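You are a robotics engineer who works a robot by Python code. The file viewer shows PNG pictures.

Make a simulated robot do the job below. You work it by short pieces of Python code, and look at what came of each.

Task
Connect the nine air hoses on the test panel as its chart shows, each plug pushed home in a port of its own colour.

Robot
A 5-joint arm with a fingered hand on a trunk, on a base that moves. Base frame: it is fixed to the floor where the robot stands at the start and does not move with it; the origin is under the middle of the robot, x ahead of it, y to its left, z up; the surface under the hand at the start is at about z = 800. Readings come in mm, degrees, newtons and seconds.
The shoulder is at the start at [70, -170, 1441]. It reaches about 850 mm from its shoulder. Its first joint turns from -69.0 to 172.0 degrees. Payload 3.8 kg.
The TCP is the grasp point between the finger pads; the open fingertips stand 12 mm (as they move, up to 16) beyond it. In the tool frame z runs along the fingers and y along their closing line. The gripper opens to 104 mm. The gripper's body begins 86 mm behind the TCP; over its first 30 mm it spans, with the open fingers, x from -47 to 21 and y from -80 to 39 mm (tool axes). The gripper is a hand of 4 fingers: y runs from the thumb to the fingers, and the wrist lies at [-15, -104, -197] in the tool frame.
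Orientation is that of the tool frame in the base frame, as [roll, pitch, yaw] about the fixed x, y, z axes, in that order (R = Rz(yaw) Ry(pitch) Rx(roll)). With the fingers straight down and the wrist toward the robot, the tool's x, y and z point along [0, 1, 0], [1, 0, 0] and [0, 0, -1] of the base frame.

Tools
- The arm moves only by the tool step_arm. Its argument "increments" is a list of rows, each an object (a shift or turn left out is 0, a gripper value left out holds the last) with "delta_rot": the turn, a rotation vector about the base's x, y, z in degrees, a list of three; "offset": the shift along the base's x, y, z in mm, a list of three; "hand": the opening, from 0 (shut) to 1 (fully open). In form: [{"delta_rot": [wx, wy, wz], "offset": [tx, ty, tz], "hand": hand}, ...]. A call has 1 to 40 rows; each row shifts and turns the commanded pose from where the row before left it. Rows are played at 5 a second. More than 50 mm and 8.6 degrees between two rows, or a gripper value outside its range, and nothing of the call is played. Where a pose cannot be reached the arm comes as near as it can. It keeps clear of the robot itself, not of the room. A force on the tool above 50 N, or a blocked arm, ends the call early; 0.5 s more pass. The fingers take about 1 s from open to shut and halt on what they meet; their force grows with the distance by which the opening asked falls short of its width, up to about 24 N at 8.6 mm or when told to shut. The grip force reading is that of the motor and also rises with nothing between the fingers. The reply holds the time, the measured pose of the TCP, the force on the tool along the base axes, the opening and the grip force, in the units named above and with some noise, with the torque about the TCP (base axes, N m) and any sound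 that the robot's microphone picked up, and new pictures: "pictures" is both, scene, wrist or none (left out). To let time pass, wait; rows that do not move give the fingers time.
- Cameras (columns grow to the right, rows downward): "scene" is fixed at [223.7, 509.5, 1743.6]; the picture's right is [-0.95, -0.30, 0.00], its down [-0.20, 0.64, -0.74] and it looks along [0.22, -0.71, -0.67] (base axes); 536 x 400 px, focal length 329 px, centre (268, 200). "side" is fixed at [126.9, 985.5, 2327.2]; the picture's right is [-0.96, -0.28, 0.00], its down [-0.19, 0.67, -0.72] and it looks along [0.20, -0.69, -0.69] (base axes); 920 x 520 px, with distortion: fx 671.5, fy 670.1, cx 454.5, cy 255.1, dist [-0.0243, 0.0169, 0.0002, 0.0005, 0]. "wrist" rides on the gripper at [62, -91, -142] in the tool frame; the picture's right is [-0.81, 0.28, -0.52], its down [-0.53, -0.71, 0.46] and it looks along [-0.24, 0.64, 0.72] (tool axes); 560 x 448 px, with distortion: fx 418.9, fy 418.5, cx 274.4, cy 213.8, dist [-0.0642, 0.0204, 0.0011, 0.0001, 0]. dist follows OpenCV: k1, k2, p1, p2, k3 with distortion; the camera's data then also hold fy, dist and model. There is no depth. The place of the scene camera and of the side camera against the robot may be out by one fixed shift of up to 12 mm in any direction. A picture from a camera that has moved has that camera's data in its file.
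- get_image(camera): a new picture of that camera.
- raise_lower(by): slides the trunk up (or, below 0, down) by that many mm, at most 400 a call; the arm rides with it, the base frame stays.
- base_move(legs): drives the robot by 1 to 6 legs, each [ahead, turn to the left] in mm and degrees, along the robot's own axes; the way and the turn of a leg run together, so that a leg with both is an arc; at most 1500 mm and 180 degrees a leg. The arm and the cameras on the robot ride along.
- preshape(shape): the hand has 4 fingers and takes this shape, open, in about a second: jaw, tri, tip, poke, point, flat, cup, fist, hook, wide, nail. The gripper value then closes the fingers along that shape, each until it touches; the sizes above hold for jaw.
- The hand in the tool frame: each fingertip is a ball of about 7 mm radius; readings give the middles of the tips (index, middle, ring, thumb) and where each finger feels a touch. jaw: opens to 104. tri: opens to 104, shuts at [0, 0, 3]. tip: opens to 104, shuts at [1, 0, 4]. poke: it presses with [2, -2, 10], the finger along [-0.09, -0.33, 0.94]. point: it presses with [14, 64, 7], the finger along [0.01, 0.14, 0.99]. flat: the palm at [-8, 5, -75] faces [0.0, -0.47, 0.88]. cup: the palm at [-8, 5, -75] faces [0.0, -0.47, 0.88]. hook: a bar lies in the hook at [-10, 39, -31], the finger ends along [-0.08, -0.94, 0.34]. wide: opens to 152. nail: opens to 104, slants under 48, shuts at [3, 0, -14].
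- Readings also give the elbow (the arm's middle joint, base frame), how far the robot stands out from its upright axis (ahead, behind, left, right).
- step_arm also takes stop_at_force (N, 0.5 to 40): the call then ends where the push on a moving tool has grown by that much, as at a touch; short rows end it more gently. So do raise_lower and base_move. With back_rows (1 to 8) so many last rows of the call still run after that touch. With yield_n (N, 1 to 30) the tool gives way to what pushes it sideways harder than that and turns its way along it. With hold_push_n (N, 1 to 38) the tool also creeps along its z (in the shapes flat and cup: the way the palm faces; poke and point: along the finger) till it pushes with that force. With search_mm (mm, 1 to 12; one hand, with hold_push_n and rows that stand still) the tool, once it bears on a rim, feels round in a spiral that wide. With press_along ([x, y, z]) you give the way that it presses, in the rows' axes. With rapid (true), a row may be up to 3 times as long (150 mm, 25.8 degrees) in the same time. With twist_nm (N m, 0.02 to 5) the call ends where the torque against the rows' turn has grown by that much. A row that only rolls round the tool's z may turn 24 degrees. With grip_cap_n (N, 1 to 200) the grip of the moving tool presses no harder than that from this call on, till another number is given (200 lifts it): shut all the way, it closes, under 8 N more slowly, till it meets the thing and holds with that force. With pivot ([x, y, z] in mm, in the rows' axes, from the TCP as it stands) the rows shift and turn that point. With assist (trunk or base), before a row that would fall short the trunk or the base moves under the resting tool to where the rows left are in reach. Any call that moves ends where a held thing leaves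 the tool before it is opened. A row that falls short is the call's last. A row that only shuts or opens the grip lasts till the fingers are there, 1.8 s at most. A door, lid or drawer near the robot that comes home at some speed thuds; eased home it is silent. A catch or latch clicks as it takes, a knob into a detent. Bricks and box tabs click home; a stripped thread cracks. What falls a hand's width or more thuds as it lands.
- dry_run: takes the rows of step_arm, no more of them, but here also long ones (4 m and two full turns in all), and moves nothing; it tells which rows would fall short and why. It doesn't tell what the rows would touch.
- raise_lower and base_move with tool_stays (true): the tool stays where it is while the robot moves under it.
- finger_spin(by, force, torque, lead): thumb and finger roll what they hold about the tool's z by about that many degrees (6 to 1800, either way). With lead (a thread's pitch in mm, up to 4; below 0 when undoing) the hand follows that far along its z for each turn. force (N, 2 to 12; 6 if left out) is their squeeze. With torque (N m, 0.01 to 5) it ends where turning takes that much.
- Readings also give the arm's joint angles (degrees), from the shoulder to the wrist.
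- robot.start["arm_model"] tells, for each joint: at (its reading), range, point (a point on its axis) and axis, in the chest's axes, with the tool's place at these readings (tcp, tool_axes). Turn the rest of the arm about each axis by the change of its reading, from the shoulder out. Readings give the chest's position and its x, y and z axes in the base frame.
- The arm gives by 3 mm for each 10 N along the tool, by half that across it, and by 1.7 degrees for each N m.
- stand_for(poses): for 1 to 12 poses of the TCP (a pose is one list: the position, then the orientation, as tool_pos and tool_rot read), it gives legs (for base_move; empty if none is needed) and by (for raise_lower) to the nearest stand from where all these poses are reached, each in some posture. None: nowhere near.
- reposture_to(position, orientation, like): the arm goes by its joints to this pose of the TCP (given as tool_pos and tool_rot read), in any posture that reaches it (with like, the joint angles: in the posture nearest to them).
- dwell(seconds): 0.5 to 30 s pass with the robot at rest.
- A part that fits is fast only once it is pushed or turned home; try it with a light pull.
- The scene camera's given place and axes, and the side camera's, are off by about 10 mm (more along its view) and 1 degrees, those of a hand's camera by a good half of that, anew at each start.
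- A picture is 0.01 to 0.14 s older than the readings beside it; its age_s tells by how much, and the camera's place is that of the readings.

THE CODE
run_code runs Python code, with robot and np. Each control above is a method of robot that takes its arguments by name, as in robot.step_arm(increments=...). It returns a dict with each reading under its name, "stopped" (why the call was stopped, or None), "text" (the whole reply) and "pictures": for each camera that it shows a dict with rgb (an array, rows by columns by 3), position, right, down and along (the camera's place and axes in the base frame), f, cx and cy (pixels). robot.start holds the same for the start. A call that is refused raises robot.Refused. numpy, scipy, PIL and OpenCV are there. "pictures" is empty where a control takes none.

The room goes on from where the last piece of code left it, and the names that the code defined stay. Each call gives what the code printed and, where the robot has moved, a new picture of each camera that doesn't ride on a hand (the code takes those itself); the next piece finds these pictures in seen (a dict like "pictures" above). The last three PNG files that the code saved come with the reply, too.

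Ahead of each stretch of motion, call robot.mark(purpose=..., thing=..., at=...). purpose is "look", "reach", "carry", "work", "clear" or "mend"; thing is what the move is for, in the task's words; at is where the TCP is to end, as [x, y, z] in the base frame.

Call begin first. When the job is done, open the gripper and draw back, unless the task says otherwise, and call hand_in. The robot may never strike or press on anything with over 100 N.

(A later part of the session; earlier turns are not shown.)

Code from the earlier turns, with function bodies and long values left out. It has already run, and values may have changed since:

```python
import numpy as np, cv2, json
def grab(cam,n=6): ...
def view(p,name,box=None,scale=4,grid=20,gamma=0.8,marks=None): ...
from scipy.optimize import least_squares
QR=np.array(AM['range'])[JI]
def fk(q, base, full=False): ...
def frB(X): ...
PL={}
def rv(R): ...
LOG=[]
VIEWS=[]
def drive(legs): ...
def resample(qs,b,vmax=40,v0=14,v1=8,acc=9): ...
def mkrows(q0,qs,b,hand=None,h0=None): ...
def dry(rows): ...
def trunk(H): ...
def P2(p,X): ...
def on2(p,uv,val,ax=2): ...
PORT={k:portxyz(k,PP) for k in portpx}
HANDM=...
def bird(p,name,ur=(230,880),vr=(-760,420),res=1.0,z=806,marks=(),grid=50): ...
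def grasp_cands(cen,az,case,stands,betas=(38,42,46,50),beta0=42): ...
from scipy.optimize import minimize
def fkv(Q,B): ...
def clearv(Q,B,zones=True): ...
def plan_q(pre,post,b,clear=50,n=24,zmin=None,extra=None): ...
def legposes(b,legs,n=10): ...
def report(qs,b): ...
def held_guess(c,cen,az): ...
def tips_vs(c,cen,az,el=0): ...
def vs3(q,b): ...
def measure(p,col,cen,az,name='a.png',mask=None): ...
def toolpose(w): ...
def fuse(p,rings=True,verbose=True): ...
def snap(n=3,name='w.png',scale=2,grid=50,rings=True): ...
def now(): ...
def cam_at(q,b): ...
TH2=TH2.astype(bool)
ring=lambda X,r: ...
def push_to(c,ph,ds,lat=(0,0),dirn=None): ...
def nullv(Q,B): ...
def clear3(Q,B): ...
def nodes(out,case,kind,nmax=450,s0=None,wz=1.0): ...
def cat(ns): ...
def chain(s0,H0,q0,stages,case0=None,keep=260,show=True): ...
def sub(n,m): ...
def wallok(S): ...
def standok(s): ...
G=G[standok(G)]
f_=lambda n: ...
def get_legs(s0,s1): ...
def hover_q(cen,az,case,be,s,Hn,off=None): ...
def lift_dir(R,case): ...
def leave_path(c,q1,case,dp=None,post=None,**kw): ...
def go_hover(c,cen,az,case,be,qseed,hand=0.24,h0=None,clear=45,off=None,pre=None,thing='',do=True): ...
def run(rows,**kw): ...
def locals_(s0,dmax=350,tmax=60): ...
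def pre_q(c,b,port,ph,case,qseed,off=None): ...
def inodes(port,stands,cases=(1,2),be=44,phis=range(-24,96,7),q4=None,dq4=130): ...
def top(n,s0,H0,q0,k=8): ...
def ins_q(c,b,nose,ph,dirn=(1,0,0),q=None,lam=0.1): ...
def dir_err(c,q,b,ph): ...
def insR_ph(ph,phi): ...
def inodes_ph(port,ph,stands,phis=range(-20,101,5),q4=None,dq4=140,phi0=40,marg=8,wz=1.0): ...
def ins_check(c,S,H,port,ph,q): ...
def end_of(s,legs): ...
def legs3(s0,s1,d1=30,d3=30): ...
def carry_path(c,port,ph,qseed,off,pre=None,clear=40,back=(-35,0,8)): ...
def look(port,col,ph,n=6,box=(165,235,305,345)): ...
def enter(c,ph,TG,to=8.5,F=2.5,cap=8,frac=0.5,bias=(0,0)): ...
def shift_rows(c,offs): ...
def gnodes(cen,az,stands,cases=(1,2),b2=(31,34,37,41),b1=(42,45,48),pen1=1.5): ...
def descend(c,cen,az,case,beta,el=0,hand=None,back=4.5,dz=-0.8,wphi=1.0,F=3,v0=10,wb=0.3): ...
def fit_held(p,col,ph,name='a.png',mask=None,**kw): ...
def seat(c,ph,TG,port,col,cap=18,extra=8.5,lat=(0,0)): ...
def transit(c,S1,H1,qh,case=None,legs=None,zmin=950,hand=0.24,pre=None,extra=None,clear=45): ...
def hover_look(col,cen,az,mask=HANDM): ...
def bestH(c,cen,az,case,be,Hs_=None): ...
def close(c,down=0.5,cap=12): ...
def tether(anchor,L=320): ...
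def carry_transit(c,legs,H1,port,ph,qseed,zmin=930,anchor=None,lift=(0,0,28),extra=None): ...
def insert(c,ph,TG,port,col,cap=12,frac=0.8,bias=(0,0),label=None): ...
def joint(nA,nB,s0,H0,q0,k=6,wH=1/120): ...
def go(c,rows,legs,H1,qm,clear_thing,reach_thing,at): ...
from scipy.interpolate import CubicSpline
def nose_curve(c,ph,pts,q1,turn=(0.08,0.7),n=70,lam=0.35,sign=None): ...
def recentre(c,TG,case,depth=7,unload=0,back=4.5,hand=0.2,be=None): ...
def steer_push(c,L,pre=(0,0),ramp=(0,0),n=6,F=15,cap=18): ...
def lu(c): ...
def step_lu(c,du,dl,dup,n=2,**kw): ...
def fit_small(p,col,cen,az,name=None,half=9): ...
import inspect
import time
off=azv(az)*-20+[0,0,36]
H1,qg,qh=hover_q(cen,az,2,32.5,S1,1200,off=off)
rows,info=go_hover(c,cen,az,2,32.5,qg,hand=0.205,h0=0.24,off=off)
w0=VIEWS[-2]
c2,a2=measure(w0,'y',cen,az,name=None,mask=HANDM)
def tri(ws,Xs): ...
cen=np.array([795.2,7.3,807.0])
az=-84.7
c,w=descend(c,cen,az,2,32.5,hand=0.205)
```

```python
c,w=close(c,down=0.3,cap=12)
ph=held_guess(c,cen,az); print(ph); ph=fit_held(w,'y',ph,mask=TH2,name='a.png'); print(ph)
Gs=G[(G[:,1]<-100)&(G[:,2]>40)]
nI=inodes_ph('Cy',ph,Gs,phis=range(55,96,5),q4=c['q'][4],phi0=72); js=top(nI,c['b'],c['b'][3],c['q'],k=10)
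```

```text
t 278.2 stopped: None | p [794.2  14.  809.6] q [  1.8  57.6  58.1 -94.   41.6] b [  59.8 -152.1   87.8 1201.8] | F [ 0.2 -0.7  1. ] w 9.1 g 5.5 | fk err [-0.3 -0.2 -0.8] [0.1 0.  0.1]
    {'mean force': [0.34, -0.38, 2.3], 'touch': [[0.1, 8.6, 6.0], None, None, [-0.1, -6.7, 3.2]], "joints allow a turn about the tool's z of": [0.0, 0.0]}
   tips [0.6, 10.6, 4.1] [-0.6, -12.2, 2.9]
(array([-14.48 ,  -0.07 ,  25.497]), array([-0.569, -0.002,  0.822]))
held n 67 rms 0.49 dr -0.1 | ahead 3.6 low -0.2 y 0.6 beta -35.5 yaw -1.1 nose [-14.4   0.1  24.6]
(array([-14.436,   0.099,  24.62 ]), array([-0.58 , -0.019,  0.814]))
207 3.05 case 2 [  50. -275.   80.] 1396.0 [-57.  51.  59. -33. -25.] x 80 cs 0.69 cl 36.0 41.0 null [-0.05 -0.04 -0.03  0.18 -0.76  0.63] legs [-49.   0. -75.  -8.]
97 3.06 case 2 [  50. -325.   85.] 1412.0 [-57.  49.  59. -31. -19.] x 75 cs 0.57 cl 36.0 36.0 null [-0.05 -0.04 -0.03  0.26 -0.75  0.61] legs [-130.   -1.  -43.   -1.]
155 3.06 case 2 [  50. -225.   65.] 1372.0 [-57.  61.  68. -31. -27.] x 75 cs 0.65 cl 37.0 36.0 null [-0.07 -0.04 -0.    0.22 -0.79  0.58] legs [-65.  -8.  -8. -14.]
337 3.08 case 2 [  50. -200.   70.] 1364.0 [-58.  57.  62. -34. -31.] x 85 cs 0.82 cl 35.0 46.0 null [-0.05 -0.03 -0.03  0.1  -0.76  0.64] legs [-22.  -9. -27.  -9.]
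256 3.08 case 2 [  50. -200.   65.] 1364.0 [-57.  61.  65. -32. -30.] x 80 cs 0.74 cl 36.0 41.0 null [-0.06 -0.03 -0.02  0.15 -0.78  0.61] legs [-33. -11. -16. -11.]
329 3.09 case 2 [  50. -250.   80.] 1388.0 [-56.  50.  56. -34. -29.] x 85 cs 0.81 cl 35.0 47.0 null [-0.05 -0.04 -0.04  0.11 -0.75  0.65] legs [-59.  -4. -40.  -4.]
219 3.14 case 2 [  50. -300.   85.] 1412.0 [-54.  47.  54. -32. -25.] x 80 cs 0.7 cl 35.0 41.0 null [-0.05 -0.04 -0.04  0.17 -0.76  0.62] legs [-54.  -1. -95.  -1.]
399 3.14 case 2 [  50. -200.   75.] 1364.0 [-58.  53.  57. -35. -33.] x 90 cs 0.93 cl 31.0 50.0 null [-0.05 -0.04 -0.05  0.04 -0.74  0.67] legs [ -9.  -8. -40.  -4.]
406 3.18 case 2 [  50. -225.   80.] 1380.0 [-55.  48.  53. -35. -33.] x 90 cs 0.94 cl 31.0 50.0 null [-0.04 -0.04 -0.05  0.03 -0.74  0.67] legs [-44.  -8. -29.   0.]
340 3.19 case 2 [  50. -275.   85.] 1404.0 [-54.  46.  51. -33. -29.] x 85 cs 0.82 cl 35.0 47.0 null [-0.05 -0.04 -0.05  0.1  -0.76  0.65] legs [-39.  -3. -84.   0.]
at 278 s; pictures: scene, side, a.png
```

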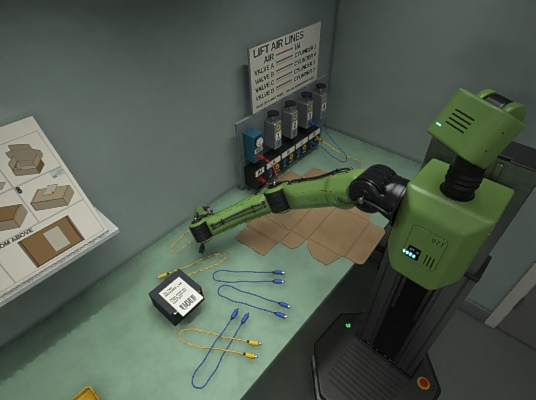

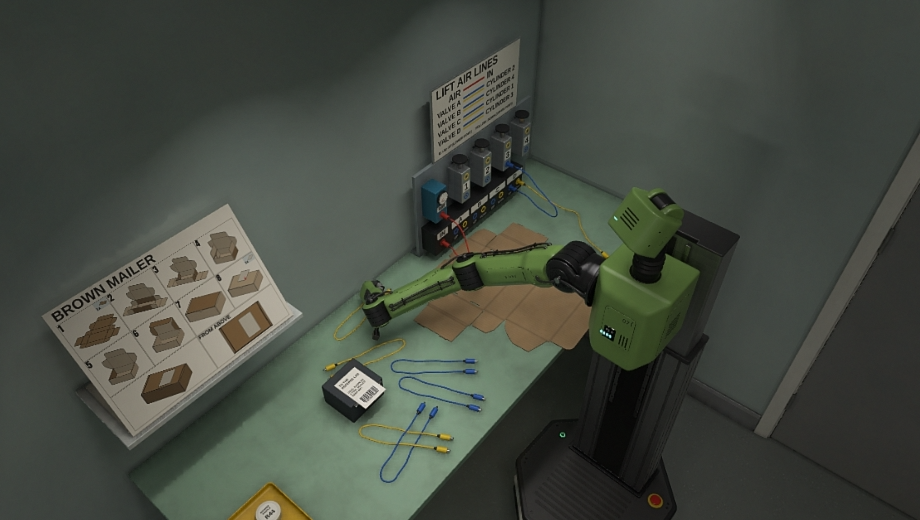

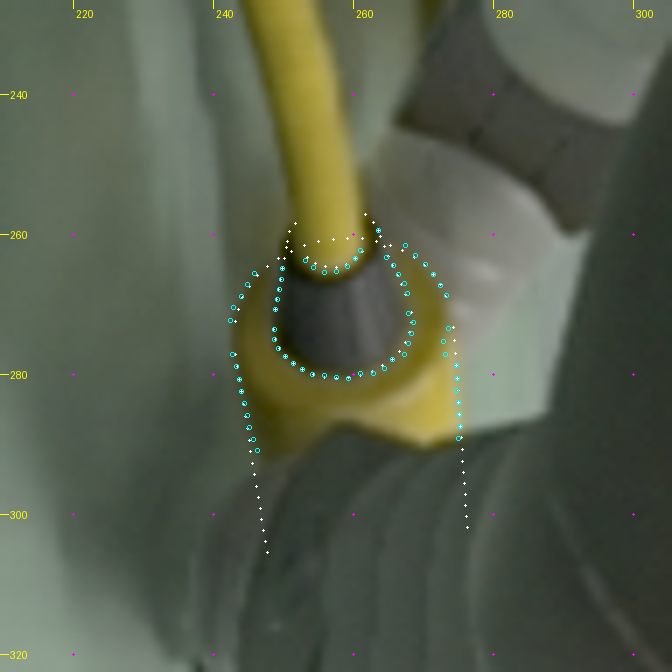

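```python
for i,l in enumerate(LOG):
    if l.get('grasp_force',0)>1 and (i==0 or LOG[i-1].get('grasp_force',0)<=1): print(i,l['time_s'],l['gripper_width'],l['grasp_force'],l['fingertips'][0],l['fingertips'][3],'| next',LOG[min(i+1,len(LOG)-1)]['gripper_width'],LOG[min(i+1,len(LOG)-1)]['grasp_force'])
S1=[50,-300,85]
for H in (1400,1412,1424): ins_check(c,S1,H,'Cy',ph,[-56,48,57,-31,-22])
print(get_legs(c['b'],S1))
for lg in ([(-150,-4)],[(-125,-6)],[(-175,-3)]):
    s=end_of(c['b'],lg); print(lg,s.round())
    for H in (1390,1402,1414): ins_check(c,s,H,'Cy',ph,[-56,48,57,-31,-22])
```

```text
6 13.8 6.9 23.7 [3.8, 9.5, 4.1] [-1.5, -12.8, 2.1] | next 6.7 11.0
13 32.2 7.7 18.3 [1.3, 8.5, 4.0] [-0.7, -13.8, 3.0] | next 9.0 17.8
20 55.4 10.3 16.5 [1.0, 11.3, 3.9] [0.7, -10.6, 2.4] | next 9.3 7.3
35 100.1 7.7 16.0 [1.6, 10.6, 4.3] [0.0, -13.2, 3.1] | next 9.0 7.9
46 133.8 7.8 15.9 [1.7, 9.7, 3.9] [1.4, -13.1, 3.2] | next 7.0 6.8
60 169.2 11.4 9.4 [1.6, 11.2, 4.3] [0.0, -11.8, 2.3] | next 11.3 5.5
72 201.0 10.4 12.2 [1.0, 9.4, 4.3] [0.1, -14.3, 2.5] | next 8.8 5.0
84 235.7 8.6 9.0 [1.3, 9.8, 3.6] [2.2, -13.7, 3.4] | next 7.7 3.7
89 247.2 10.4 18.2 [1.8, 9.6, 2.8] [0.1, -11.5, 3.1] | next 9.0 17.9
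93 253.5 9.6 14.2 [1.1, 11.0, 3.6] [0.3, -11.9, 3.4] | next 9.7 18.3
103 278.2 9.1 5.5 [0.6, 10.6, 4.1] [-0.6, -12.2, 2.9] | next 9.1 5.5
1400 [-59.  47.  66. -42. -24.] [-59.  48.  59. -32. -20.] [-58.  49.  54. -26. -19.] e 0.0 0.01 phi 83.9 75.0 dir [-0.3 -0.3] [-0. -0.] [0.1 0.1] clear [24.0, 37.0, 121.0, 256.0]
1412 [-55.  44.  61. -43. -30.] [-54.  46.  55. -32. -25.] [-53.  47.  50. -25. -23.] e 0.01 0.02 phi 86.5 76.2 dir [-0.5 -0.6] [-0.1 -0.1] [0.1 0.1] clear [24.0, 38.0, 122.0, 248.0]
1424 [-54.  44.  59. -39. -28.] [-50.  44.  50. -31. -29.] [-47.  45.  44. -25. -29.] e 0.04 0.02 phi 82.8 78.7 dir [-1.  -1.5] [-0.2 -0.3] [0.1 0.2] clear [24.0, 41.0, 126.0, 240.0]
[(np.float64(-86.03303198378218), np.float64(-2.0)), (np.float64(-62.23799454598264), np.float64(-0.7984586294439424))]
[(-150, -4)] [  49. -302.   84.]
1390 [-63.  49.  70. -42. -20.] [-62.  51.  63. -33. -16.] [-61.  52.  58. -27. -15.] e 0.0 0.01 phi 81.6 73.7 dir [-0.2 -0.2] [0. 0.] [0.1 0.1] clear [24.0, 36.0, 118.0, 266.0]
1402 [-58.  47.  66. -42. -25.] [-58.  49.  59. -32. -21.] [-57.  50.  55. -26. -19.] e 0.0 0.01 phi 83.3 74.2 dir [-0.3 -0.3] [-0. -0.] [0.1 0.1] clear [24.0, 36.0, 119.0, 259.0]
1414 [-53.  45.  61. -44. -31.] [-53.  47.  55. -32. -26.] [-52.  48.  50. -25. -24.] e 0.01 0.02 phi 86.5 75.4 dir [-0.5 -0.7] [-0.1 -0.1] [0.1 0.1] clear [24.0, 38.0, 121.0, 251.0]
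[(-125, -6)] [  48. -276.   82.]
1390 [-60.  48.  67. -43. -26.] [-60.  50.  60. -32. -21.] [-58.  51.  55. -26. -20.] e 0.01 0.01 phi 85.6 76.2 dir [-0.3 -0.4] [-0.1 -0.1] [0.1 0.1] clear [24.0, 38.0, 122.0, 264.0]
1402 [-55.  46.  62. -44. -33.] [-55.  48.  56. -32. -26.] [-54.  49.  51. -26. -25.] e 0.02 0.02 phi 88.8 77.4 dir [-0.6 -0.9] [-0.1 -0.2] [0.1 0.1] clear [24.0, 40.0, 124.0, 256.0]
1414 [-56.  46.  61. -38. -28.] [-51.  46.  52. -31. -31.] [-48.  47.  46. -26. -32.] e 0.06 0.02 phi 82.7 80.2 dir [-1.1 -1.7] [-0.3 -0.4] [0.1 0.2] clear [24.0, 43.0, 128.0, 247.0]
[(-175, -3)] [  49. -327.   85.]
1390 [-65.  51.  73. -42. -15.] [-64.  52.  66. -33. -12.] [-62.  53.  62. -27. -11.] e 0.01 0.01 phi 77.7 71.0 dir [-0.1 -0.1] [0.1 0.1] [0. 0.] clear [24.0, 33.0, 114.0, 271.0]
1402 [-61.  49.  69. -42. -19.] [-60.  50.  63. -32. -16.] [-58.  51.  58. -26. -15.] e 0.01 0.01 phi 79.0 71.2 dir [-0.1 -0.2] [0.1 0.1] [0.1 0.1] clear [24.0, 33.0, 114.0, 263.0]
1414 [-56.  46.  65. -42. -24.] [-55.  48.  59. -32. -21.] [-54.  49.  54. -25. -19.] e 0.01 0.01 phi 80.8 71.8 dir [-0.2 -0.3] [0.1 0.1] [0.1 0.1] clear [24.0, 34.0, 115.0, 256.0]
at 278 s; pictures: none, as the robot has not moved
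```

```python
t0=time.time()
Gc=G[(G[:,1]<350)&(np.round(G[:,1]/25)%2==0)&(np.round(G[:,0]/25)%2==1)]
print(len(Gc))
def feas(cen,az,betas=(32,36)):
    out=grasp_cands(np.array(cen,float),az,2,Gc,betas=betas,beta0=32)
    return len(out),(min(o[4] for o in out) if out else None)
for cen_ in ([560,-380,809],[450,-400,809],[480,-250,809],[400,-150,809],[560,-100,809],[380,-500,809]):
    print(cen_,[(a,feas(cen_,a)[0]) for a in (-30,0,10,20,30,40,50,60,70,150,160,170,180,-170,-150)])
print(time.time()-t0)
```

```text
2781
[560, -380, 809] [(-30, 476), (0, 676), (10, 690), (20, 672), (30, 537), (40, 397), (50, 281), (60, 161), (70, 87), (150, 0), (160, 0), (170, 0), (180, 3), (-170, 23), (-150, 152)]
[450, -400, 809] [(-30, 563), (0, 774), (10, 732), (20, 615), (30, 481), (40, 353), (50, 253), (60, 165), (70, 80), (150, 0), (160, 0), (170, 4), (180, 29), (-170, 77), (-150, 288)]
[480, -250, 809] [(-30, 463), (0, 816), (10, 870), (20, 839), (30, 741), (40, 664), (50, 545), (60, 415), (70, 281), (150, 0), (160, 0), (170, 1), (180, 11), (-170, 35), (-150, 167)]
[400, -150, 809] [(-30, 354), (0, 711), (10, 739), (20, 731), (30, 705), (40, 677), (50, 619), (60, 547), (70, 410), (150, 0), (160, 0), (170, 4), (180, 11), (-170, 29), (-150, 118)]
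[560, -100, 809] [(-30, 380), (0, 737), (10, 847), (20, 948), (30, 956), (40, 869), (50, 717), (60, 518), (70, 337), (150, 0), (160, 0), (170, 0), (180, 1), (-170, 5), (-150, 53)]
[380, -500, 809] [(-30, 573), (0, 683), (10, 569), (20, 408), (30, 274), (40, 172), (50, 92), (60, 47), (70, 11), (150, 0), (160, 4), (170, 20), (180, 58), (-170, 133), (-150, 435)]
51.578768253326416
at 278 s; pictures: none, as the robot has not moved
```

```python
for cen_ in ([560,-330,809],[480,-250,809]):
  for a_ in (40,60,75,90,105):
    n=gnodes(cen_,a_,Gc,cases=(2,),b2=(32,36)); print(cen_,a_,None if n is None else len(n['S']))
    if n is not None:
        for j in np.argsort(n['cs'])[:2]: print('    ',n['S'][j],n['H'][j],n['Q'][j].round(),n['x'][j],'cs',n['cs'][j].round(2),'cl',n['hf'][j].round(),n['hz'][j].round(),n['nv'][j].round(2))
for a_ in (68,60):
    n=gnodes(PL['Y2a'][0],a_,G,cases=(2,),b2=(32,36,40)); print('Y2a',a_,None if n is None else len(n['S']))
    if n is not None:
        for j in np.argsort(n['cs'])[:3]: print('    ',n['S'][j],n['H'][j],n['Q'][j].round(),n['x'][j],'cs',n['cs'][j].round(2),'cl',n['hf'][j].round(),n['hz'][j].round(),n['nv'][j].round(2))
```

```text
[560, -330, 809] 40 281
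     [ 125. -450.   75.] 1436.0 [-39.  27.  70.  35. -46.] 32 cs 1.27 cl 17.0 100.0 [ 0.01  0.05 -0.12 -0.09  0.4   0.91]
     [ 125. -400.   75.] 1452.0 [-39.  26.  60.  45. -47.] 32 cs 1.55 cl 17.0 100.0 [ 0.01  0.03 -0.13  0.01  0.39  0.92]
[560, -330, 809] 60 135
     [ 125. -300.   80.] 1372.0 [-57.  36.  57.  69. -48.] 32 cs 3.33 cl 17.0 46.0 [ 0.01 -0.04 -0.19  0.28  0.38  0.88]
     [ 125. -350.   80.] 1380.0 [-55.  37.  64.  60. -47.] 32 cs 3.39 cl 17.0 46.0 [ 0.01 -0.01 -0.2   0.21  0.38  0.9 ]
[560, -330, 809] 75 31
     [  75. -400.   95.] 1356.0 [-57.  41.  48.  75. -42.] 36 cs 5.51 cl 18.0 25.0 [ 0.07 -0.04 -0.2   0.22  0.53  0.82]
     [  75. -350.   95.] 1340.0 [-56.  38.  36.  88. -47.] 32 cs 6.0 cl 17.0 18.0 [ 0.09 -0.07 -0.18  0.35  0.5   0.79]
[560, -330, 809] 90 2
     [ -25. -500.   95.] 1244.0 [-55.  63.  37.  91. -30.] 36 cs 11.2 cl 18.0 31.0 [ 0.18 -0.01 -0.17  0.22  0.68  0.7 ]
     [ -25. -500.   90.] 1236.0 [-56.  68.  45.  86. -29.] 36 cs 11.65 cl 17.0 31.0 [ 0.17  0.01 -0.18  0.21  0.69  0.69]
[560, -330, 809] 105 None
[480, -250, 809] 40 366
     [ 125. -350.   75.] 1436.0 [-45.  19.  77.  34. -55.] 32 cs 0.6 cl 18.0 136.0 [-0.04  0.04 -0.09 -0.02  0.38  0.92]
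     [ 125. -400.   75.] 1412.0 [-44.  19.  87.  23. -54.] 32 cs 0.63 cl 18.0 136.0 [-0.04  0.05 -0.09 -0.08  0.39  0.92]
[480, -250, 809] 60 233
     [  75. -500.   95.] 1444.0 [-37.  29.  61.  42. -44.] 32 cs 1.79 cl 18.0 119.0 [ 0.01  0.04 -0.14 -0.17  0.36  0.92]
     [  75. -450.   95.] 1452.0 [-39.  27.  55.  50. -46.] 32 cs 1.93 cl 17.0 120.0 [ 0.01  0.02 -0.14 -0.08  0.38  0.92]
[480, -250, 809] 75 121
     [  75. -400.   95.] 1380.0 [-55.  37.  68.  56. -47.] 32 cs 3.29 cl 17.0 106.0 [-0.    0.   -0.21  0.08  0.41  0.91]
     [  75. -450.   95.] 1372.0 [-53.  41.  73.  49. -43.] 32 cs 3.65 cl 16.0 109.0 [-0.01  0.03 -0.23  0.02  0.4   0.92]
[480, -250, 809] 90 36
     [  25. -400.  105.] 1340.0 [-58.  42.  48.  80. -46.] 32 cs 4.5 cl 18.0 85.0 [ 0.08 -0.03 -0.2   0.17  0.54  0.82]
     [  25. -450.  105.] 1340.0 [-56.  45.  53.  74. -43.] 32 cs 4.84 cl 16.0 87.0 [ 0.07 -0.01 -0.21  0.12  0.54  0.83]
[480, -250, 809] 105 1
     [ -75. -500.   95.] 1196.0 [-57.  74.  46.  93. -33.] 32 cs 12.88 cl 14.0 54.0 [ 0.18  0.04 -0.17  0.12  0.73  0.67]
Y2a 68 None
Y2a 60 None
at 278 s; pictures: none, as the robot has not moved
```

```python
legs=[(-150,-4)]; H1=1402
tgt=np.array([470,-330,905.])
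rows,qm,q0=carry_transit(c,legs,H1,'Cy',ph,[-58,49,59,-32,-21],zmin=900,extra=lambda p,R:((p[0]-tgt)**2).sum()/300 if len(p)!=24 else 0)
pm,Rm=fk(qm,c['b']); print('plug dir at mid',(Rm@ph[1]).round(2),'thumb',(-Rm[:,1]).round(2)); print(dry(rows))
```

```text
mid [ -60.   75.  142. -114.   37.] clear 48.0 151.0 hand [549. -48. 869.] [ 548. -150.  869.] [ 544. -231.  869.]
rows 20 env [-4  8 24 31 36 41 45 45 46 48 50 53 55 52 49 45 45 47 49 50] self 151.0
  path [[794, 14, 816], [791, 15, 844], [765, 20, 856], [734, 21, 864], [707, 22, 870], [681, 23, 873], [654, 24, 872], [621, 19, 867], [575, -15, 863], [553, -42, 867]] [549. -48. 869.]
legs [[-150, -4]]
rows 15 env [117 109 104  94  75  58  50  55  58  46  40  33  25  20  18] self 155.0
  path [[545, -240, 1058], [553, -275, 1020], [571, -332, 974], [596, -395, 938], [627, -458, 908], [661, -506, 887], [676, -529, 877], [680, -537, 874]] [ 680. -537.  874.]
plug dir at mid [ 0.92 -0.29  0.26] thumb [-0.37 -0.76  0.53]
every row is in reach
at 278 s; pictures: scene, side
```

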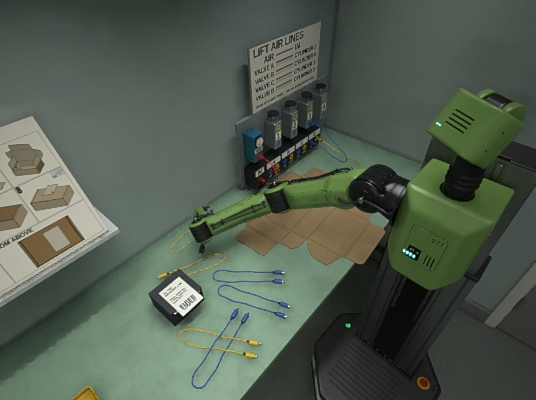

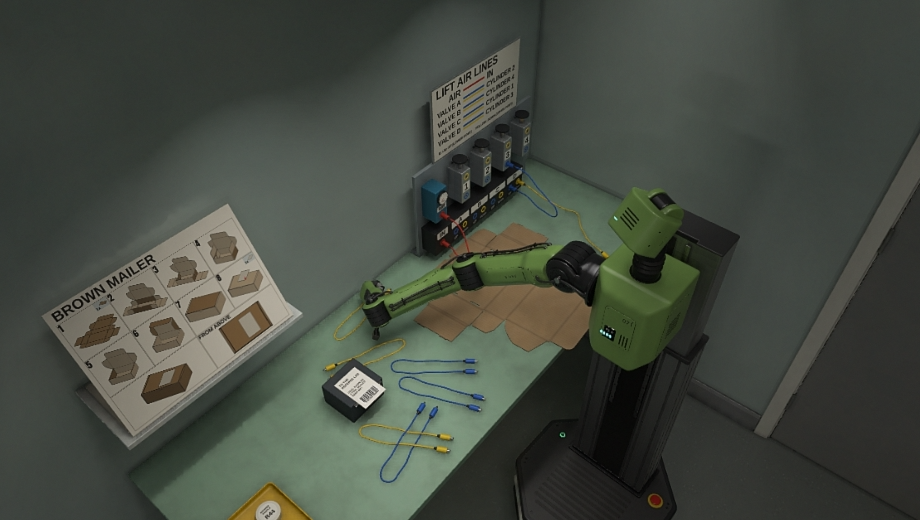

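```python
def trail(P,f0,L=380,k=0.75):
    """rough track of the free plug behind a hand path P"""
    f=np.array(f0[:2],float); out=[f.copy()]; az_=None
    P=np.array(P,float); s=np.r_[0,np.cumsum(np.linalg.norm(np.diff(P,axis=0),axis=1)+1e-9)]; ss=np.arange(0,s[-1],4.); P=np.c_[[np.interp(ss,s,P[:,j]) for j in range(3)]].T
    for p in P:
        h=p[2]-807; Le=max(20,min(L-k*h,np.sqrt(max(1,L*L-h*h)))); d=f-p[:2]; n=np.linalg.norm(d)
        if n>Le: f=p[:2]+d/n*Le; az_=np.degrees(np.arctan2(d[1],d[0]))
        out.append(f.copy())
    return np.array(out),az_
def via_q(b,p,qa,qb,t=0.6,clear=45):
    """posture near the line qa..qb whose TCP is at p"""
    q0_=np.array(qa)+(np.array(qb)-qa)*t
    def cost(q):
        env,slf,pp,R=clearv(q,b); return ((pp[0]-p)**2).sum()/100+((q-q0_)**2).sum()/400+max(clear-env[0],0)**2/20+max(40-slf[0],0)**2/20+(np.maximum(QR[:,0]+5-q,0)**2).sum()+(np.maximum(q-QR[:,1]+8,0)**2).sum()+max(q[1]-78,0)**2/20
    f=minimize(cost,q0_,method='L-BFGS-B',options=dict(eps=1e-3)); return f.x
def thru(qs,n=160):
    qs=np.array(qs,float); s=np.r_[0,np.cumsum(np.linalg.norm(np.diff(qs,axis=0),axis=1)**0.5)]; return CubicSpline(s,qs,bc_type='natural')(np.linspace(0,s[-1],n))
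for legs,H1 in (([(-150,-4)],1402),([(-200,-3)],1414),([(-250,-2)],1420)):
    b1=np.r_[end_of(c['b'],legs),H1]; ins_check(c,b1,H1,'Cy',ph,[-58,49,59,-32,-21])
    q0,e=ins_q(c,b1,PORT['Cy'],ph,q=[-58,49,59,-32,-21]); q1a,e=ins_q(c,b1,PORT['Cy']+[-50,0,8],ph,q=q0,lam=0.4)
    qm=via_q(c['b'],np.array([540,-10,885.]),c['q'],q1a,0.4); qv=via_q(b1,np.array([500,-480,1010.]),qm,q1a)
    Bs=legposes(c['b'],legs); Bs[:,3]=H1
    P=np.r_[[c['pt']],[fk(qm,c['b'])[0]],fkv(np.tile(qm,(len(Bs),1)),Bs)[0],fkv(thru([qm,qv,q1a]),b1)[0],[PORT['Cy']-[26,0,0]]]
    T,a_=trail(P,[829,13]); print('  qm',qm.round(),P[1].round(),'qv',qv.round(),fk(qv,b1)[0].round(),'free',T[-1].round(),round(a_),'red gap',np.linalg.norm(T-[615,-250],axis=1).min().round(),'plug dir',(fk(qm,b1)[1]@ph[1]).round(1),(fk(qv,b1)[1]@ph[1]).round(1))
```

```text
1402 [-58.  47.  66. -42. -25.] [-58.  49.  59. -32. -21.] [-57.  50.  55. -26. -19.] e 0.0 0.01 phi 83.4 74.2 dir [-0.3 -0.3] [0. 0.] [0.1 0.1] clear [24.0, 36.0, 119.0, 259.0]
  qm [ -47.   68.  137. -111.   18.] [563.   1. 864.] qv [ -62.   41.  112. -111.  -12.] [ 508. -480.  988.] free [ 578. -273.] 80 red gap 28.0 plug dir [ 0.9 -0.3  0.3] [ 0.9 -0.3  0.3]
1414 [-58.  48.  69. -41. -19.] [-56.  50.  62. -32. -17.] [-55.  51.  57. -26. -15.] e 0.02 0.01 phi 76.1 68.2 dir [-0.1 -0.1] [0.1 0.2] [0.1 0.1] clear [24.0, 30.0, 110.0, 262.0]
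  qm [ -47.   68.  137. -111.   19.] [563.   1. 864.] qv [ -61.   43.  120. -110.   -7.] [ 504. -479.  999.] free [ 571. -271.] 78 red gap 36.0 plug dir [ 0.9 -0.3  0.3] [ 0.9 -0.3  0.2]
1420 [-57.  50.  73. -41. -14.] [-56.  51.  66. -32. -12.] [-55.  52.  61. -26. -10.] e 0.04 0.01 phi 69.3 62.8 dir [-0.1 -0.1] [0.2 0.3] [0.  0.1] clear [24.0, 24.0, 102.0, 268.0]
  qm [ -5.  48.  81. -97.  -8.] [687.  65. 766.] qv [ -60.   45.  125. -110.  -10.] [ 502. -481. 1006.] free [ 618. -291.] 62 red gap 24.0 plug dir [ 0.8 -0.6  0.2] [ 1.  -0.2  0.2]
at 278 s; pictures: none, as the robot has not moved
```

```python
def via_q(b,p,qa,qb,t=0.6,clear=45):
    q0_=np.array(qa)+(np.array(qb)-qa)*t
    def res(q):
        env,slf,pp,R=clearv(q,b); return np.r_[(pp[0]-p)/10,(q-q0_)/20,max(clear-env[0],0)/4.5,max(40-slf[0],0)/4.5,np.maximum(QR[:,0]+5-q,0),np.maximum(q-QR[:,1]+8,0),max(q[1]-78,0)/4.5]
    return least_squares(res,q0_,diff_step=None).x
for legs,H1,pm,pv in (([(-200,-3)],1414,[575,-30,940.],[480,-480,1120.]),([(-200,-3)],1414,[590,-60,950.],[470,-470,1130.]),([(-175,-3)],1408,[590,-60,950.],[490,-480,1130.])):
    b1=np.r_[end_of(c['b'],legs),H1]
    q0,e=ins_q(c,b1,PORT['Cy'],ph,q=[-58,49,59,-32,-21]); q1a,e=ins_q(c,b1,PORT['Cy']+[-50,0,8],ph,q=q0,lam=0.4)
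    qm=via_q(c['b'],np.array(pm),c['q'],q1a,0.4); qv=via_q(b1,np.array(pv),qm,q1a)
    Bs=legposes(c['b'],legs); Bs[:,3]=H1
    P=np.r_[[c['pt']],[fk(qm,c['b'])[0]],fkv(np.tile(qm,(len(Bs),1)),Bs)[0],fkv(thru([qm,qv,q1a]),b1)[0],[PORT['Cy']-[26,0,0]]]
    T,a_=trail(P,[829,13]); print('  qm',qm.round(),P[1].round(),'qv',qv.round(),fk(qv,b1)[0].round(),'free',T[-1].round(),round(a_),'red gap',np.linalg.norm(T-[615,-250],axis=1).min().round(),'plug dir',(fk(qm,b1)[1]@ph[1]).round(1),(fk(qv,b1)[1]@ph[1]).round(1))
```

```text
qm [ -61.   81.  137. -111.   -8.] [597. -15. 900.] qv [ -65.   46.  128. -113.  -20.] [ 501. -459. 1029.] free [ 585. -269.] 67 red gap 20.0 plug dir [0.9 0.3 0.3] [ 1.  -0.1  0.1]
  qm [ -62.   79.  136. -113.  -10.] [600. -29. 899.] qv [ -65.   46.  134. -114.  -21.] [ 487. -441. 1034.] free [ 585. -259.] 62 red gap 22.0 plug dir [0.9 0.3 0.3] [ 1.  -0.1  0. ]
  qm [ -62.   79.  136. -113.  -10.] [600. -29. 899.] qv [ -65.   45.  120. -114.  -21.] [ 523. -469. 1026.] free [ 595. -277.] 72 red gap 9.0 plug dir [0.9 0.3 0.3] [ 1.  -0.1  0.2]
at 278 s; pictures: none, as the robot has not moved
```

```python
Gs=G[(G[:,1]<-200)&(G[:,2]<=65)]
nI2=inodes_ph('Cy',ph,Gs,phis=range(60,96,5),q4=c['q'][4],dq4=150,phi0=72); js=top(nI2,c['b'],c['b'][3],c['q'],k=5)
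n2=sub(nI2,nI2['Q'][:,4]<-60); js=top(n2,c['b'],c['b'][3],c['q'],k=8)
for j in js[:4]: ins_check(c,n2['S'][j],n2['H'][j],'Cy',ph,n2['Q'][j])
```

```text
304 3.06 case 2 [  50. -225.   65.] 1372.0 [-57.  61.  68. -31. -27.] x 75 cs 0.65 cl 37.0 36.0 null [-0.07 -0.04 -0.    0.22 -0.79  0.58] legs [-65.  -8.  -8. -14.]
340 3.24 case 2 [  25. -250.   65.] 1372.0 [-57.  64.  64. -20. -19.] x 65 cs 0.7 cl 37.0 25.0 null [-0.1  -0.04  0.05  0.37 -0.76  0.53] legs [-22. -17. -83.  -6.]
334 3.35 case 2 [  50. -250.   60.] 1372.0 [-56.  66.  73. -27. -22.] x 65 cs 0.7 cl 38.0 25.0 null [-0.09 -0.04  0.04  0.35 -0.78  0.52] legs [-74.   0. -25. -28.]
381 3.36 case 2 [  25. -275.   65.] 1388.0 [-52.  62.  63. -18. -20.] x 60 cs 0.78 cl 37.0 20.0 null [-0.1  -0.04  0.05  0.36 -0.82  0.45] legs [-39. -11. -89. -11.]
355 3.48 case 2 [  50. -225.   60.] 1396.0 [-39.  55.  62. -36. -50.] x 80 cs 0.73 cl 36.0 41.0 null [-0.05 -0.01 -0.05 -0.16 -0.91  0.38] legs [-67.  -8.  -7. -19.]
225 3.51 case 2 [  25. -275.   60.] 1436.0 [-22.  48.  49. -29. -61.] x 75 cs 0.53 cl 35.0 35.0 null [-0.04  0.01 -0.06 -0.3  -0.94  0.16] legs [-80. -17. -49. -11.]
209 3.59 case 2 [  25. -250.   55.] 1436.0 [-16.  47.  46. -27. -69.] x 75 cs 0.51 cl 36.0 35.0 null [-0.04  0.02 -0.06 -0.39 -0.92  0.06] legs [-47. -16. -59. -16.]
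129 3.62 case 2 [  50. -225.   50.] 1420.0 [-21.  49.  58. -32. -68.] x 75 cs 0.46 cl 36.0 35.0 null [-0.05  0.02 -0.05 -0.38 -0.92  0.08] legs [-69.  -8.  -5. -29.]
44 3.62 case 2 [  25. -250.   50.] 1428.0 [-11.  46.  50. -31. -76.] x 75 cs 0.42 cl 36.0 35.0 null [-0.03  0.03 -0.06 -0.48 -0.88 -0.04] legs [-61. -19. -44. -19.]
298 3.66 case 2 [  25. -225.   55.] 1412.0 [-21.  50.  50. -32. -68.] x 80 cs 0.65 cl 36.0 41.0 null [-0.04  0.01 -0.06 -0.39 -0.91  0.14] legs [ -7. -17. -74. -16.]
253 3.66 case 2 [  25. -275.   55.] 1428.0 [-17.  48.  53. -33. -68.] x 75 cs 0.56 cl 35.0 35.0 null [-0.04  0.02 -0.06 -0.39 -0.92  0.06] legs [-87. -16. -43. -16.]
214 3.69 case 2 [  25. -325.   60.] 1452.0 [-18.  46.  50. -30. -62.] x 70 cs 0.51 cl 35.0 30.0 null [-0.04  0.01 -0.06 -0.31 -0.95  0.07] legs [-114.   -8.  -64.  -19.]
248 3.7 case 2 [  50. -250.   55.] 1420.0 [-27.  50.  60. -34. -60.] x 75 cs 0.55 cl 37.0 36.0 null [-0.05  0.01 -0.05 -0.29 -0.94  0.18] legs [-78.   0. -22. -33.]
1436.0 [-33.  50.  60. -29. -49.] [-23.  48.  49. -29. -61.] [-16.  47.  41. -27. -67.] e 0.0 0.01 phi 69.0 76.6 dir [-0.1 -0.5] [-0. -0.] [0. 0.] clear [24.0, 39.0, 120.0, 248.0]
1436.0 [-27.  49.  58. -28. -58.] [-17.  47.  47. -27. -68.] [-10.  46.  38. -25. -74.] e 0.0 0.0 phi 70.2 76.3 dir [-0.  -0.2] [-0. -0.] [-0.  0.] clear [24.0, 39.0, 122.0, 244.0]
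1420.0 [-32.  51.  67. -31. -57.] [-22.  49.  59. -32. -68.] [-16.  48.  52. -31. -73.] e 0.0 0.0 phi 69.2 76.4 dir [-0.  -0.3] [-0. -0.] [0. 0.] clear [24.0, 39.0, 118.0, 251.0]
1428.0 [-21.  47.  61. -33. -67.] [-12.  46.  51. -31. -76.] [ -6.  45.  43. -28. -81.] e 0.0 0.0 phi 71.9 75.9 dir [-0.  -0.1] [ 0. -0.] [-0.  0.] clear [24.0, 38.0, 119.0, 240.0]
at 278 s; pictures: none, as the robot has not moved
```

```python
for legs,H1,pm,pv in (([(-80,-36)],1422,[560,-60,1130.],[470,-470,1080.]),([(-85,-36)],1422,[550,-90,1120.],[480,-480,1060.]),([(-90,-38)],1424,[550,-90,1130.],[480,-480,1060.])):
    b1=np.r_[end_of(c['b'],legs),H1]; b0=np.r_[c['b'][:3],H1]; print(b1.round()); ins_check(c,b1,H1,'Cy',ph,[-20,48,55,-32,-70])
    q0,e=ins_q(c,b1,PORT['Cy'],ph,q=[-20,48,55,-32,-70]); q1a,e=ins_q(c,b1,PORT['Cy']+[-50,0,8],ph,q=q0,lam=0.4)
    qm=via_q(b0,np.array(pm),c['q'],q1a,0.45); qv=via_q(b1,np.array(pv),qm,q1a)
    Bs=legposes(c['b'],legs); Bs[:,3]=H1
    P=np.r_[[c['pt']],fkv(thru([c['q'],qm]),b0)[0],fkv(np.tile(qm,(len(Bs),1)),Bs)[0],fkv(thru([qm,qv,q1a]),b1)[0],[PORT['Cy']-[26,0,0]]]
    T,a_=trail(P,[829,13]); print('  qm',qm.round(),fk(qm,b0)[0].round(),fk(qm,b1)[0].round(),'qv',qv.round(),fk(qv,b1)[0].round(),'free',T[-1].round(),round(a_),'red gap',np.linalg.norm(T-[615,-250],axis=1).min().round(),'plug dir',(fk(qm,b0)[1]@ph[1]).round(1),(fk(qv,b1)[1]@ph[1]).round(1))
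```

```text
[  33. -226.   52. 1422.]
1422 [-28.  50.  62. -31. -60.] [-19.  48.  52. -30. -70.] [-12.  47.  44. -28. -76.] e 0.0 0.0 phi 72.2 77.9 dir [-0.  -0.2] [-0. -0.] [-0.  0.] clear [24.0, 40.0, 123.0, 249.0]
  qm [ -61.   73.  137. -111.  -14.] [ 583.  -52. 1098.] [ 515. -453. 1098.] qv [ -61.   62.  136. -110.  -37.] [ 476. -473. 1072.] free [ 565. -323.] 59 red gap 18.0 plug dir [0.9 0.3 0.2] [ 1.  -0.2 -0. ]
[  31. -231.   52. 1422.]
1422 [-28.  50.  62. -31. -61.] [-18.  48.  52. -30. -71.] [-12.  47.  44. -28. -76.] e 0.0 0.0 phi 72.4 77.8 dir [-0.  -0.1] [-0. -0.] [-0.  0.] clear [24.0, 40.0, 122.0, 248.0]
  qm [ -61.   68.  137. -111.  -14.] [ 571.  -81. 1083.] [ 486. -474. 1083.] qv [ -60.   61.  133. -107.  -39.] [ 482. -481. 1057.] free [ 555. -320.] 64 red gap 27.0 plug dir [0.9 0.3 0.2] [ 1.  -0.2 -0. ]
[  28. -234.   50. 1424.]
1424 [-23.  48.  61. -32. -66.] [-14.  47.  51. -31. -75.] [ -8.  46.  43. -28. -80.] e 0.0 0.0 phi 72.7 77.0 dir [-0.  -0.1] [ 0. -0.] [-0.  0.] clear [24.0, 39.0, 121.0, 243.0]
  qm [ -61.   68.  137. -111.  -16.] [ 573.  -79. 1088.] [ 477. -493. 1088.] qv [ -57.   61.  133. -106.  -42.] [ 482. -481. 1057.] free [ 548. -338.] 65 red gap 26.0 plug dir [0.9 0.3 0.2] [ 1.  -0.2 -0. ]
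at 278 s; pictures: none, as the robot has not moved
```

```python
legs=[(-90,-38)]; H1=1424; b1=np.r_[end_of(c['b'],legs),H1]
q0,e=ins_q(c,b1,PORT['Cy'],ph,q=[-20,48,55,-32,-70])
robot.mark(purpose='carry',thing='yellow hose plug to valve C DOWN',at=list(frB(fk(q0,b1)[0])))
trunk(H1); w=snap(name=None); c=now(); ph=fit_held(w,'y',ph,mask=TH2,name=None)
qm=np.array([-58,65,133,-108,-16.]); print(fk(qm,c['b'])[0].round(),fk(qm,b1)[0].round())
qs=resample(plan_q([c['q']],[qm],c['b'],clear=60),c['b'],vmax=36,v0=10,acc=7); report(qs,c['b'])
Bs=legposes(c['b'],legs); print(clearv(np.tile(qm,(len(Bs),1)),Bs)[0].min())
r=run(mkrows(c['q'],qs,c['b'])); w=snap(name=None); c=now(); ph=fit_held(w,'y',ph,mask=TH2,name=None); view(w,'w.png',None,1.5,grid=50)
```

```text
t 281.3 stopped: None | p [ 795.1   13.8 1030.2] q [  1.7  57.7  58.3 -94.2  41.6] b [  62.2 -152.9   87.8 1422.8] | F [-0.3 -0.5 -0.2] w 7.9 g 5.9 | fk err [-1.8  0.4 -2.4] [ 0.1 -0.  -0. ]
    {'touch': [[0.3, 6.5, 4.2], None, None, [-0.6, -6.3, 2.9]]}
rings ['IN'] [-0.11  0.25 -0.62  0.13  0.03 -0.01] max res 0.0
held n 66 rms 0.41 dr -0.0 | ahead 3.7 low 0.2 y 0.2 beta -38.1 yaw -1.5 nose [-15.2  -0.5  24.2]
[ 581.  -76. 1067.] [ 483. -493. 1068.]
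rows 22 env [ 29  35  44  54  66  79  92 106 121 132 144 153 154 157 154 152 152 152 153 155 157 157] self 174.0
  path [[794, 12, 1033], [775, 4, 1033], [744, -10, 1036], [710, -24, 1040], [674, -39, 1046], [635, -54, 1053], [598, -69, 1062], [581, -76, 1067]] [ 581.  -76. 1067.]
92.68352570841085
t 287.5 stopped: None | p [ 579.   -76.8 1065.8] q [ -57.5   64.5  132.6 -108.2  -16.4] b [  59.5 -152.5   87.8 1421.4] | F [1.  0.8 0.1] w 7.1 g 5.4 | fk err [ 0.5 -0.1  1. ] [ 0.   0.1 -0. ]
    {'touch': [[0.6, 6.4, 3.7], None, None, [-0.4, -7.3, 4.0]], "joints allow a turn about the tool's z of": [0.0, 0.0]}
rings ['IN', 'AIR', 'Ab'] [-0.04  0.17  0.1   0.06  0.    0.03] max res 0.1
held n 66 rms 0.54 dr -0.1 | ahead 2.4 low 0.4 y 0.0 beta -41.8 yaw -2.4 nose [-15.4  -1.   22.3]
at 288 s; pictures: scene, side, w.png
```

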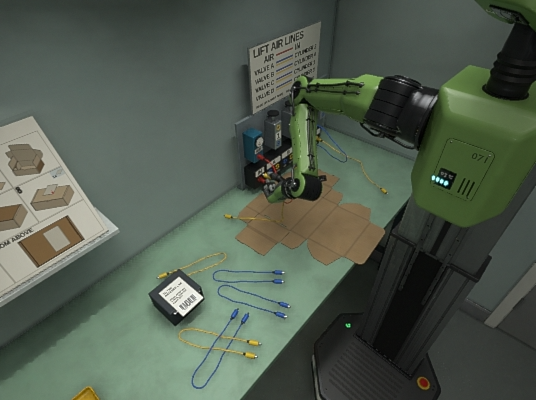

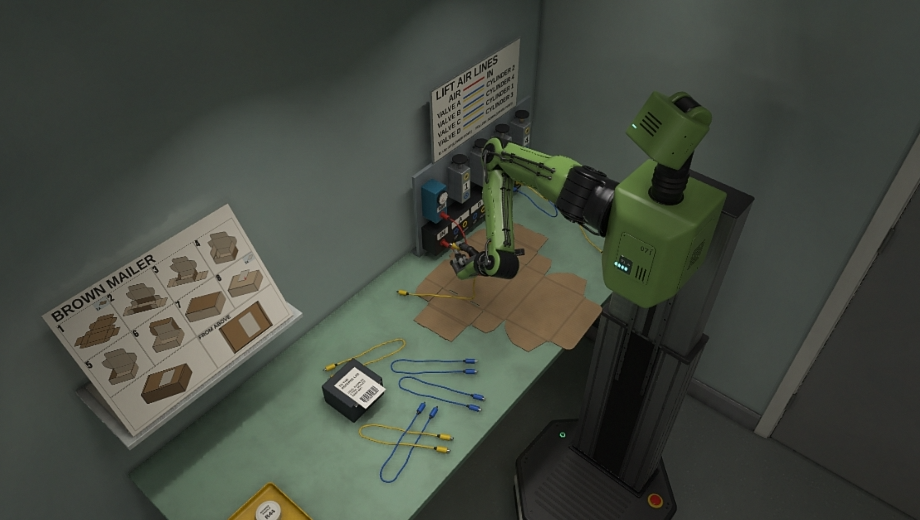

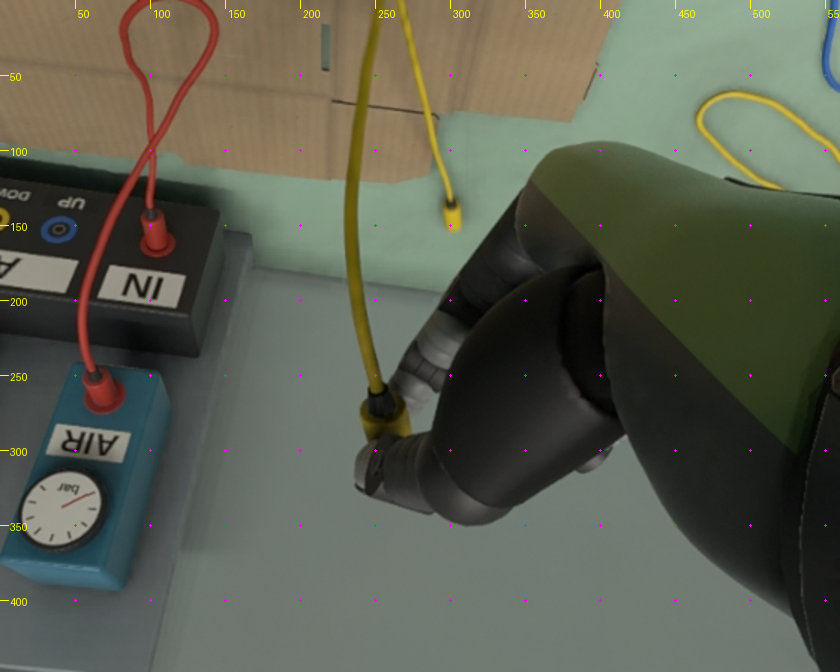

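```python
sd=grab('side',3); f0=on2(w,(302,143),807.); print(f0, on2(w,(112,0),812.), on2(sd,(477,299),806.))
for legs in ([(-90,-38)],[(-60,-36)],[(-120,-38)],[(-130,-42)]):
    Bs=legposes(c['b'],legs); P=fkv(np.tile(c['q'],(len(Bs),1)),Bs)[0]; b1=Bs[-1]
    P=np.r_[P,[PORT['Cy']-[26,0,0]]]; T,a_=trail(P,f0,L=410); print(legs,b1.round(),P[::6].round().tolist(),T[-1].round(),round(a_),np.linalg.norm(T-[615,-250],axis=1).min().round(),T[np.argmin(abs(T[:,1]+250))].round())
    ins_check(c,b1,b1[3],'Cy',ph,[-20,48,55,-32,-70])
bird(sd,'b.png',(200,870),(-880,420),1.0)
```

```text
[760.975 -20.189 807.   ] [ 620.192 -215.702  812.   ] [ 560.967 -149.065  806.   ]
[(-90, -38)] [  28. -235.   50. 1421.] [[579.0, -77.0, 1065.0], [546.0, -364.0, 1065.0]] [ 582. -301.] 63 7.0 [ 607. -251.]
1421.4 [-16.  46.  58. -43. -73.] [ -7.  45.  47. -39. -79.] [ -1.  44.  38. -35. -84.] e 0.0 0.0 phi 78.8 79.4 dir [-0. -0.] [-0.  0.] [ 0. -0.] clear [18.0, 47.0, 131.0, 238.0]
[(-60, -36)] [  39. -208.   52. 1421.] [[579.0, -77.0, 1065.0], [555.0, -333.0, 1065.0]] [ 602. -258.] 63 8.0 [ 606. -251.]
1421.4 [-22.  48.  57. -41. -67.] [-13.  47.  46. -36. -74.] [ -7.  46.  38. -33. -79.] e 0.01 0.0 phi 80.4 81.6 dir [-0. -0.] [0.  0.1] [-0.  0.] clear [18.0, 50.0, 135.0, 245.0]
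[(-120, -38)] [  17. -262.   50. 1421.] [[579.0, -77.0, 1065.0], [541.0, -383.0, 1065.0]] [ 571. -327.] 64 6.0 [ 608. -251.]
1421.4 [-12.  45.  58. -45. -75.] [ -3.  44.  46. -40. -81.] [  3.  43.  38. -36. -85.] e 0.0 0.0 phi 77.6 77.8 dir [ 0. -0.] [-0.  0.] [ 0. -0.] clear [18.0, 45.0, 128.0, 233.0]
[(-130, -42)] [   9. -269.   46. 1421.] [[579.0, -77.0, 1065.0], [529.0, -412.0, 1065.0]] [ 549. -369.] 62 6.0 [ 608. -251.]
1421.4 [ -5.  42.  56. -44. -81.] [  4.  41.  45. -39. -87.] [ 10.  41.  36. -35. -92.] e 0.0 0.0 phi 75.1 74.9 dir [ 0. -0.] [ 0. -0.] [ 0. -0.] clear [18.0, 42.0, 125.0, 224.0]
at 290 s; pictures: b.png
```

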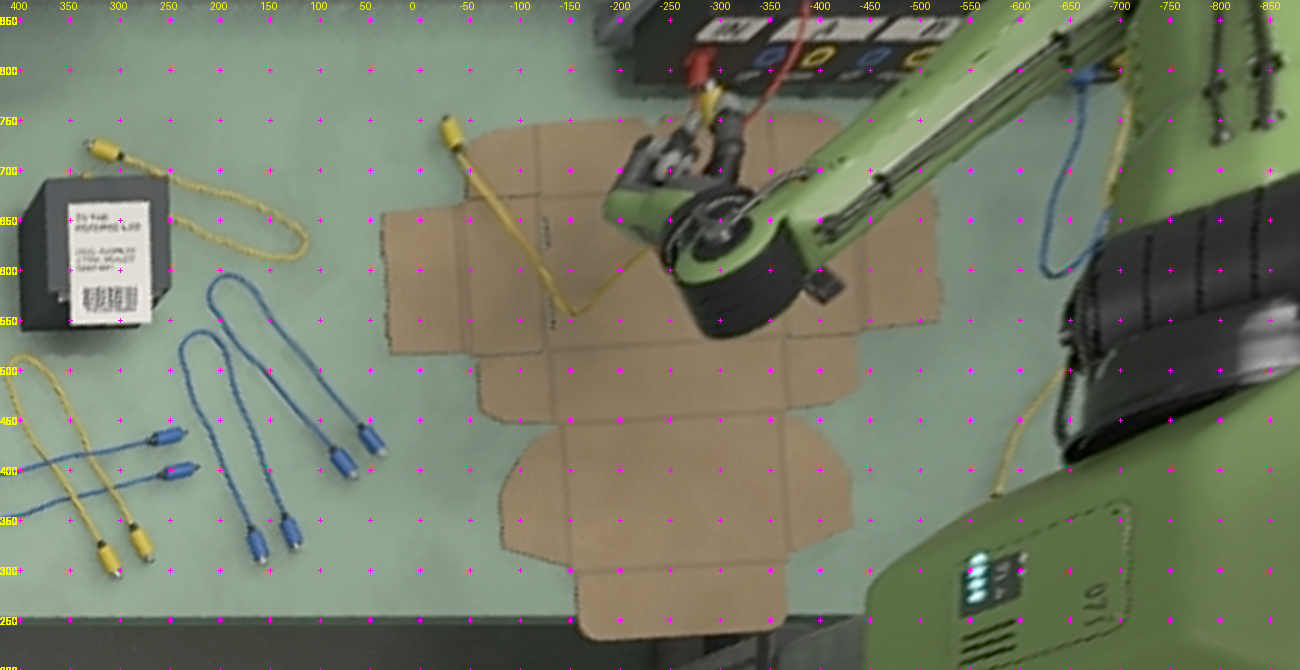

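```python
legs=[(-115,-40)]
r=drive(legs); w=snap(name=None); c=now(); ph=fit_held(w,'y',ph,mask=TH2,name=None)
sd=grab('side',3); bird(sd,'b.png',(200,870),(-880,420),1.0); view(w,'w.png',None,1.5,grid=50)
ins_check(c,c['b'],c['b'][3],'Cy',ph,[-5,44,46,-40,-81])
```

```text
t 294.4 stopped: None | p [ 464.9 -532.  1065. ] q [ -57.3   64.4  132.6 -108.2  -16.7] b [  18.8 -255.1   47.8 1421.4] | F [-0.4  0.6 -0.2] w 7.3 g 5.5 | fk err [-0.7 -2.4  0.3] [-0.1  0.1  0.2]
    {'touch': [[2.1, 5.9, 6.2], None, None, [1.6, -7.3, 5.1]]}
rings ['3b', '3y', '4y'] [ 0.36 -0.57  0.45  0.07 -0.12 -0.06] max res 0.3
held n 28 rms 1.19 dr -0.0 | ahead 5.4 low 3.8 y 0.0 beta -32.0 yaw -1.9 nose [-10.6  -0.9  29.1]
1421.4 [-19.  47.  63. -33. -73.] [-10.  45.  53. -31. -82.] [ -4.  44.  46. -29. -87.] e 0.01 0.0 phi 72.4 76.6 dir [ 0.  -0.1] [ 0.  -0.1] [-0.  0.] clear [26.0, 41.0, 119.0, 237.0]
at 296 s; pictures: scene, side, b.png, w.png
```

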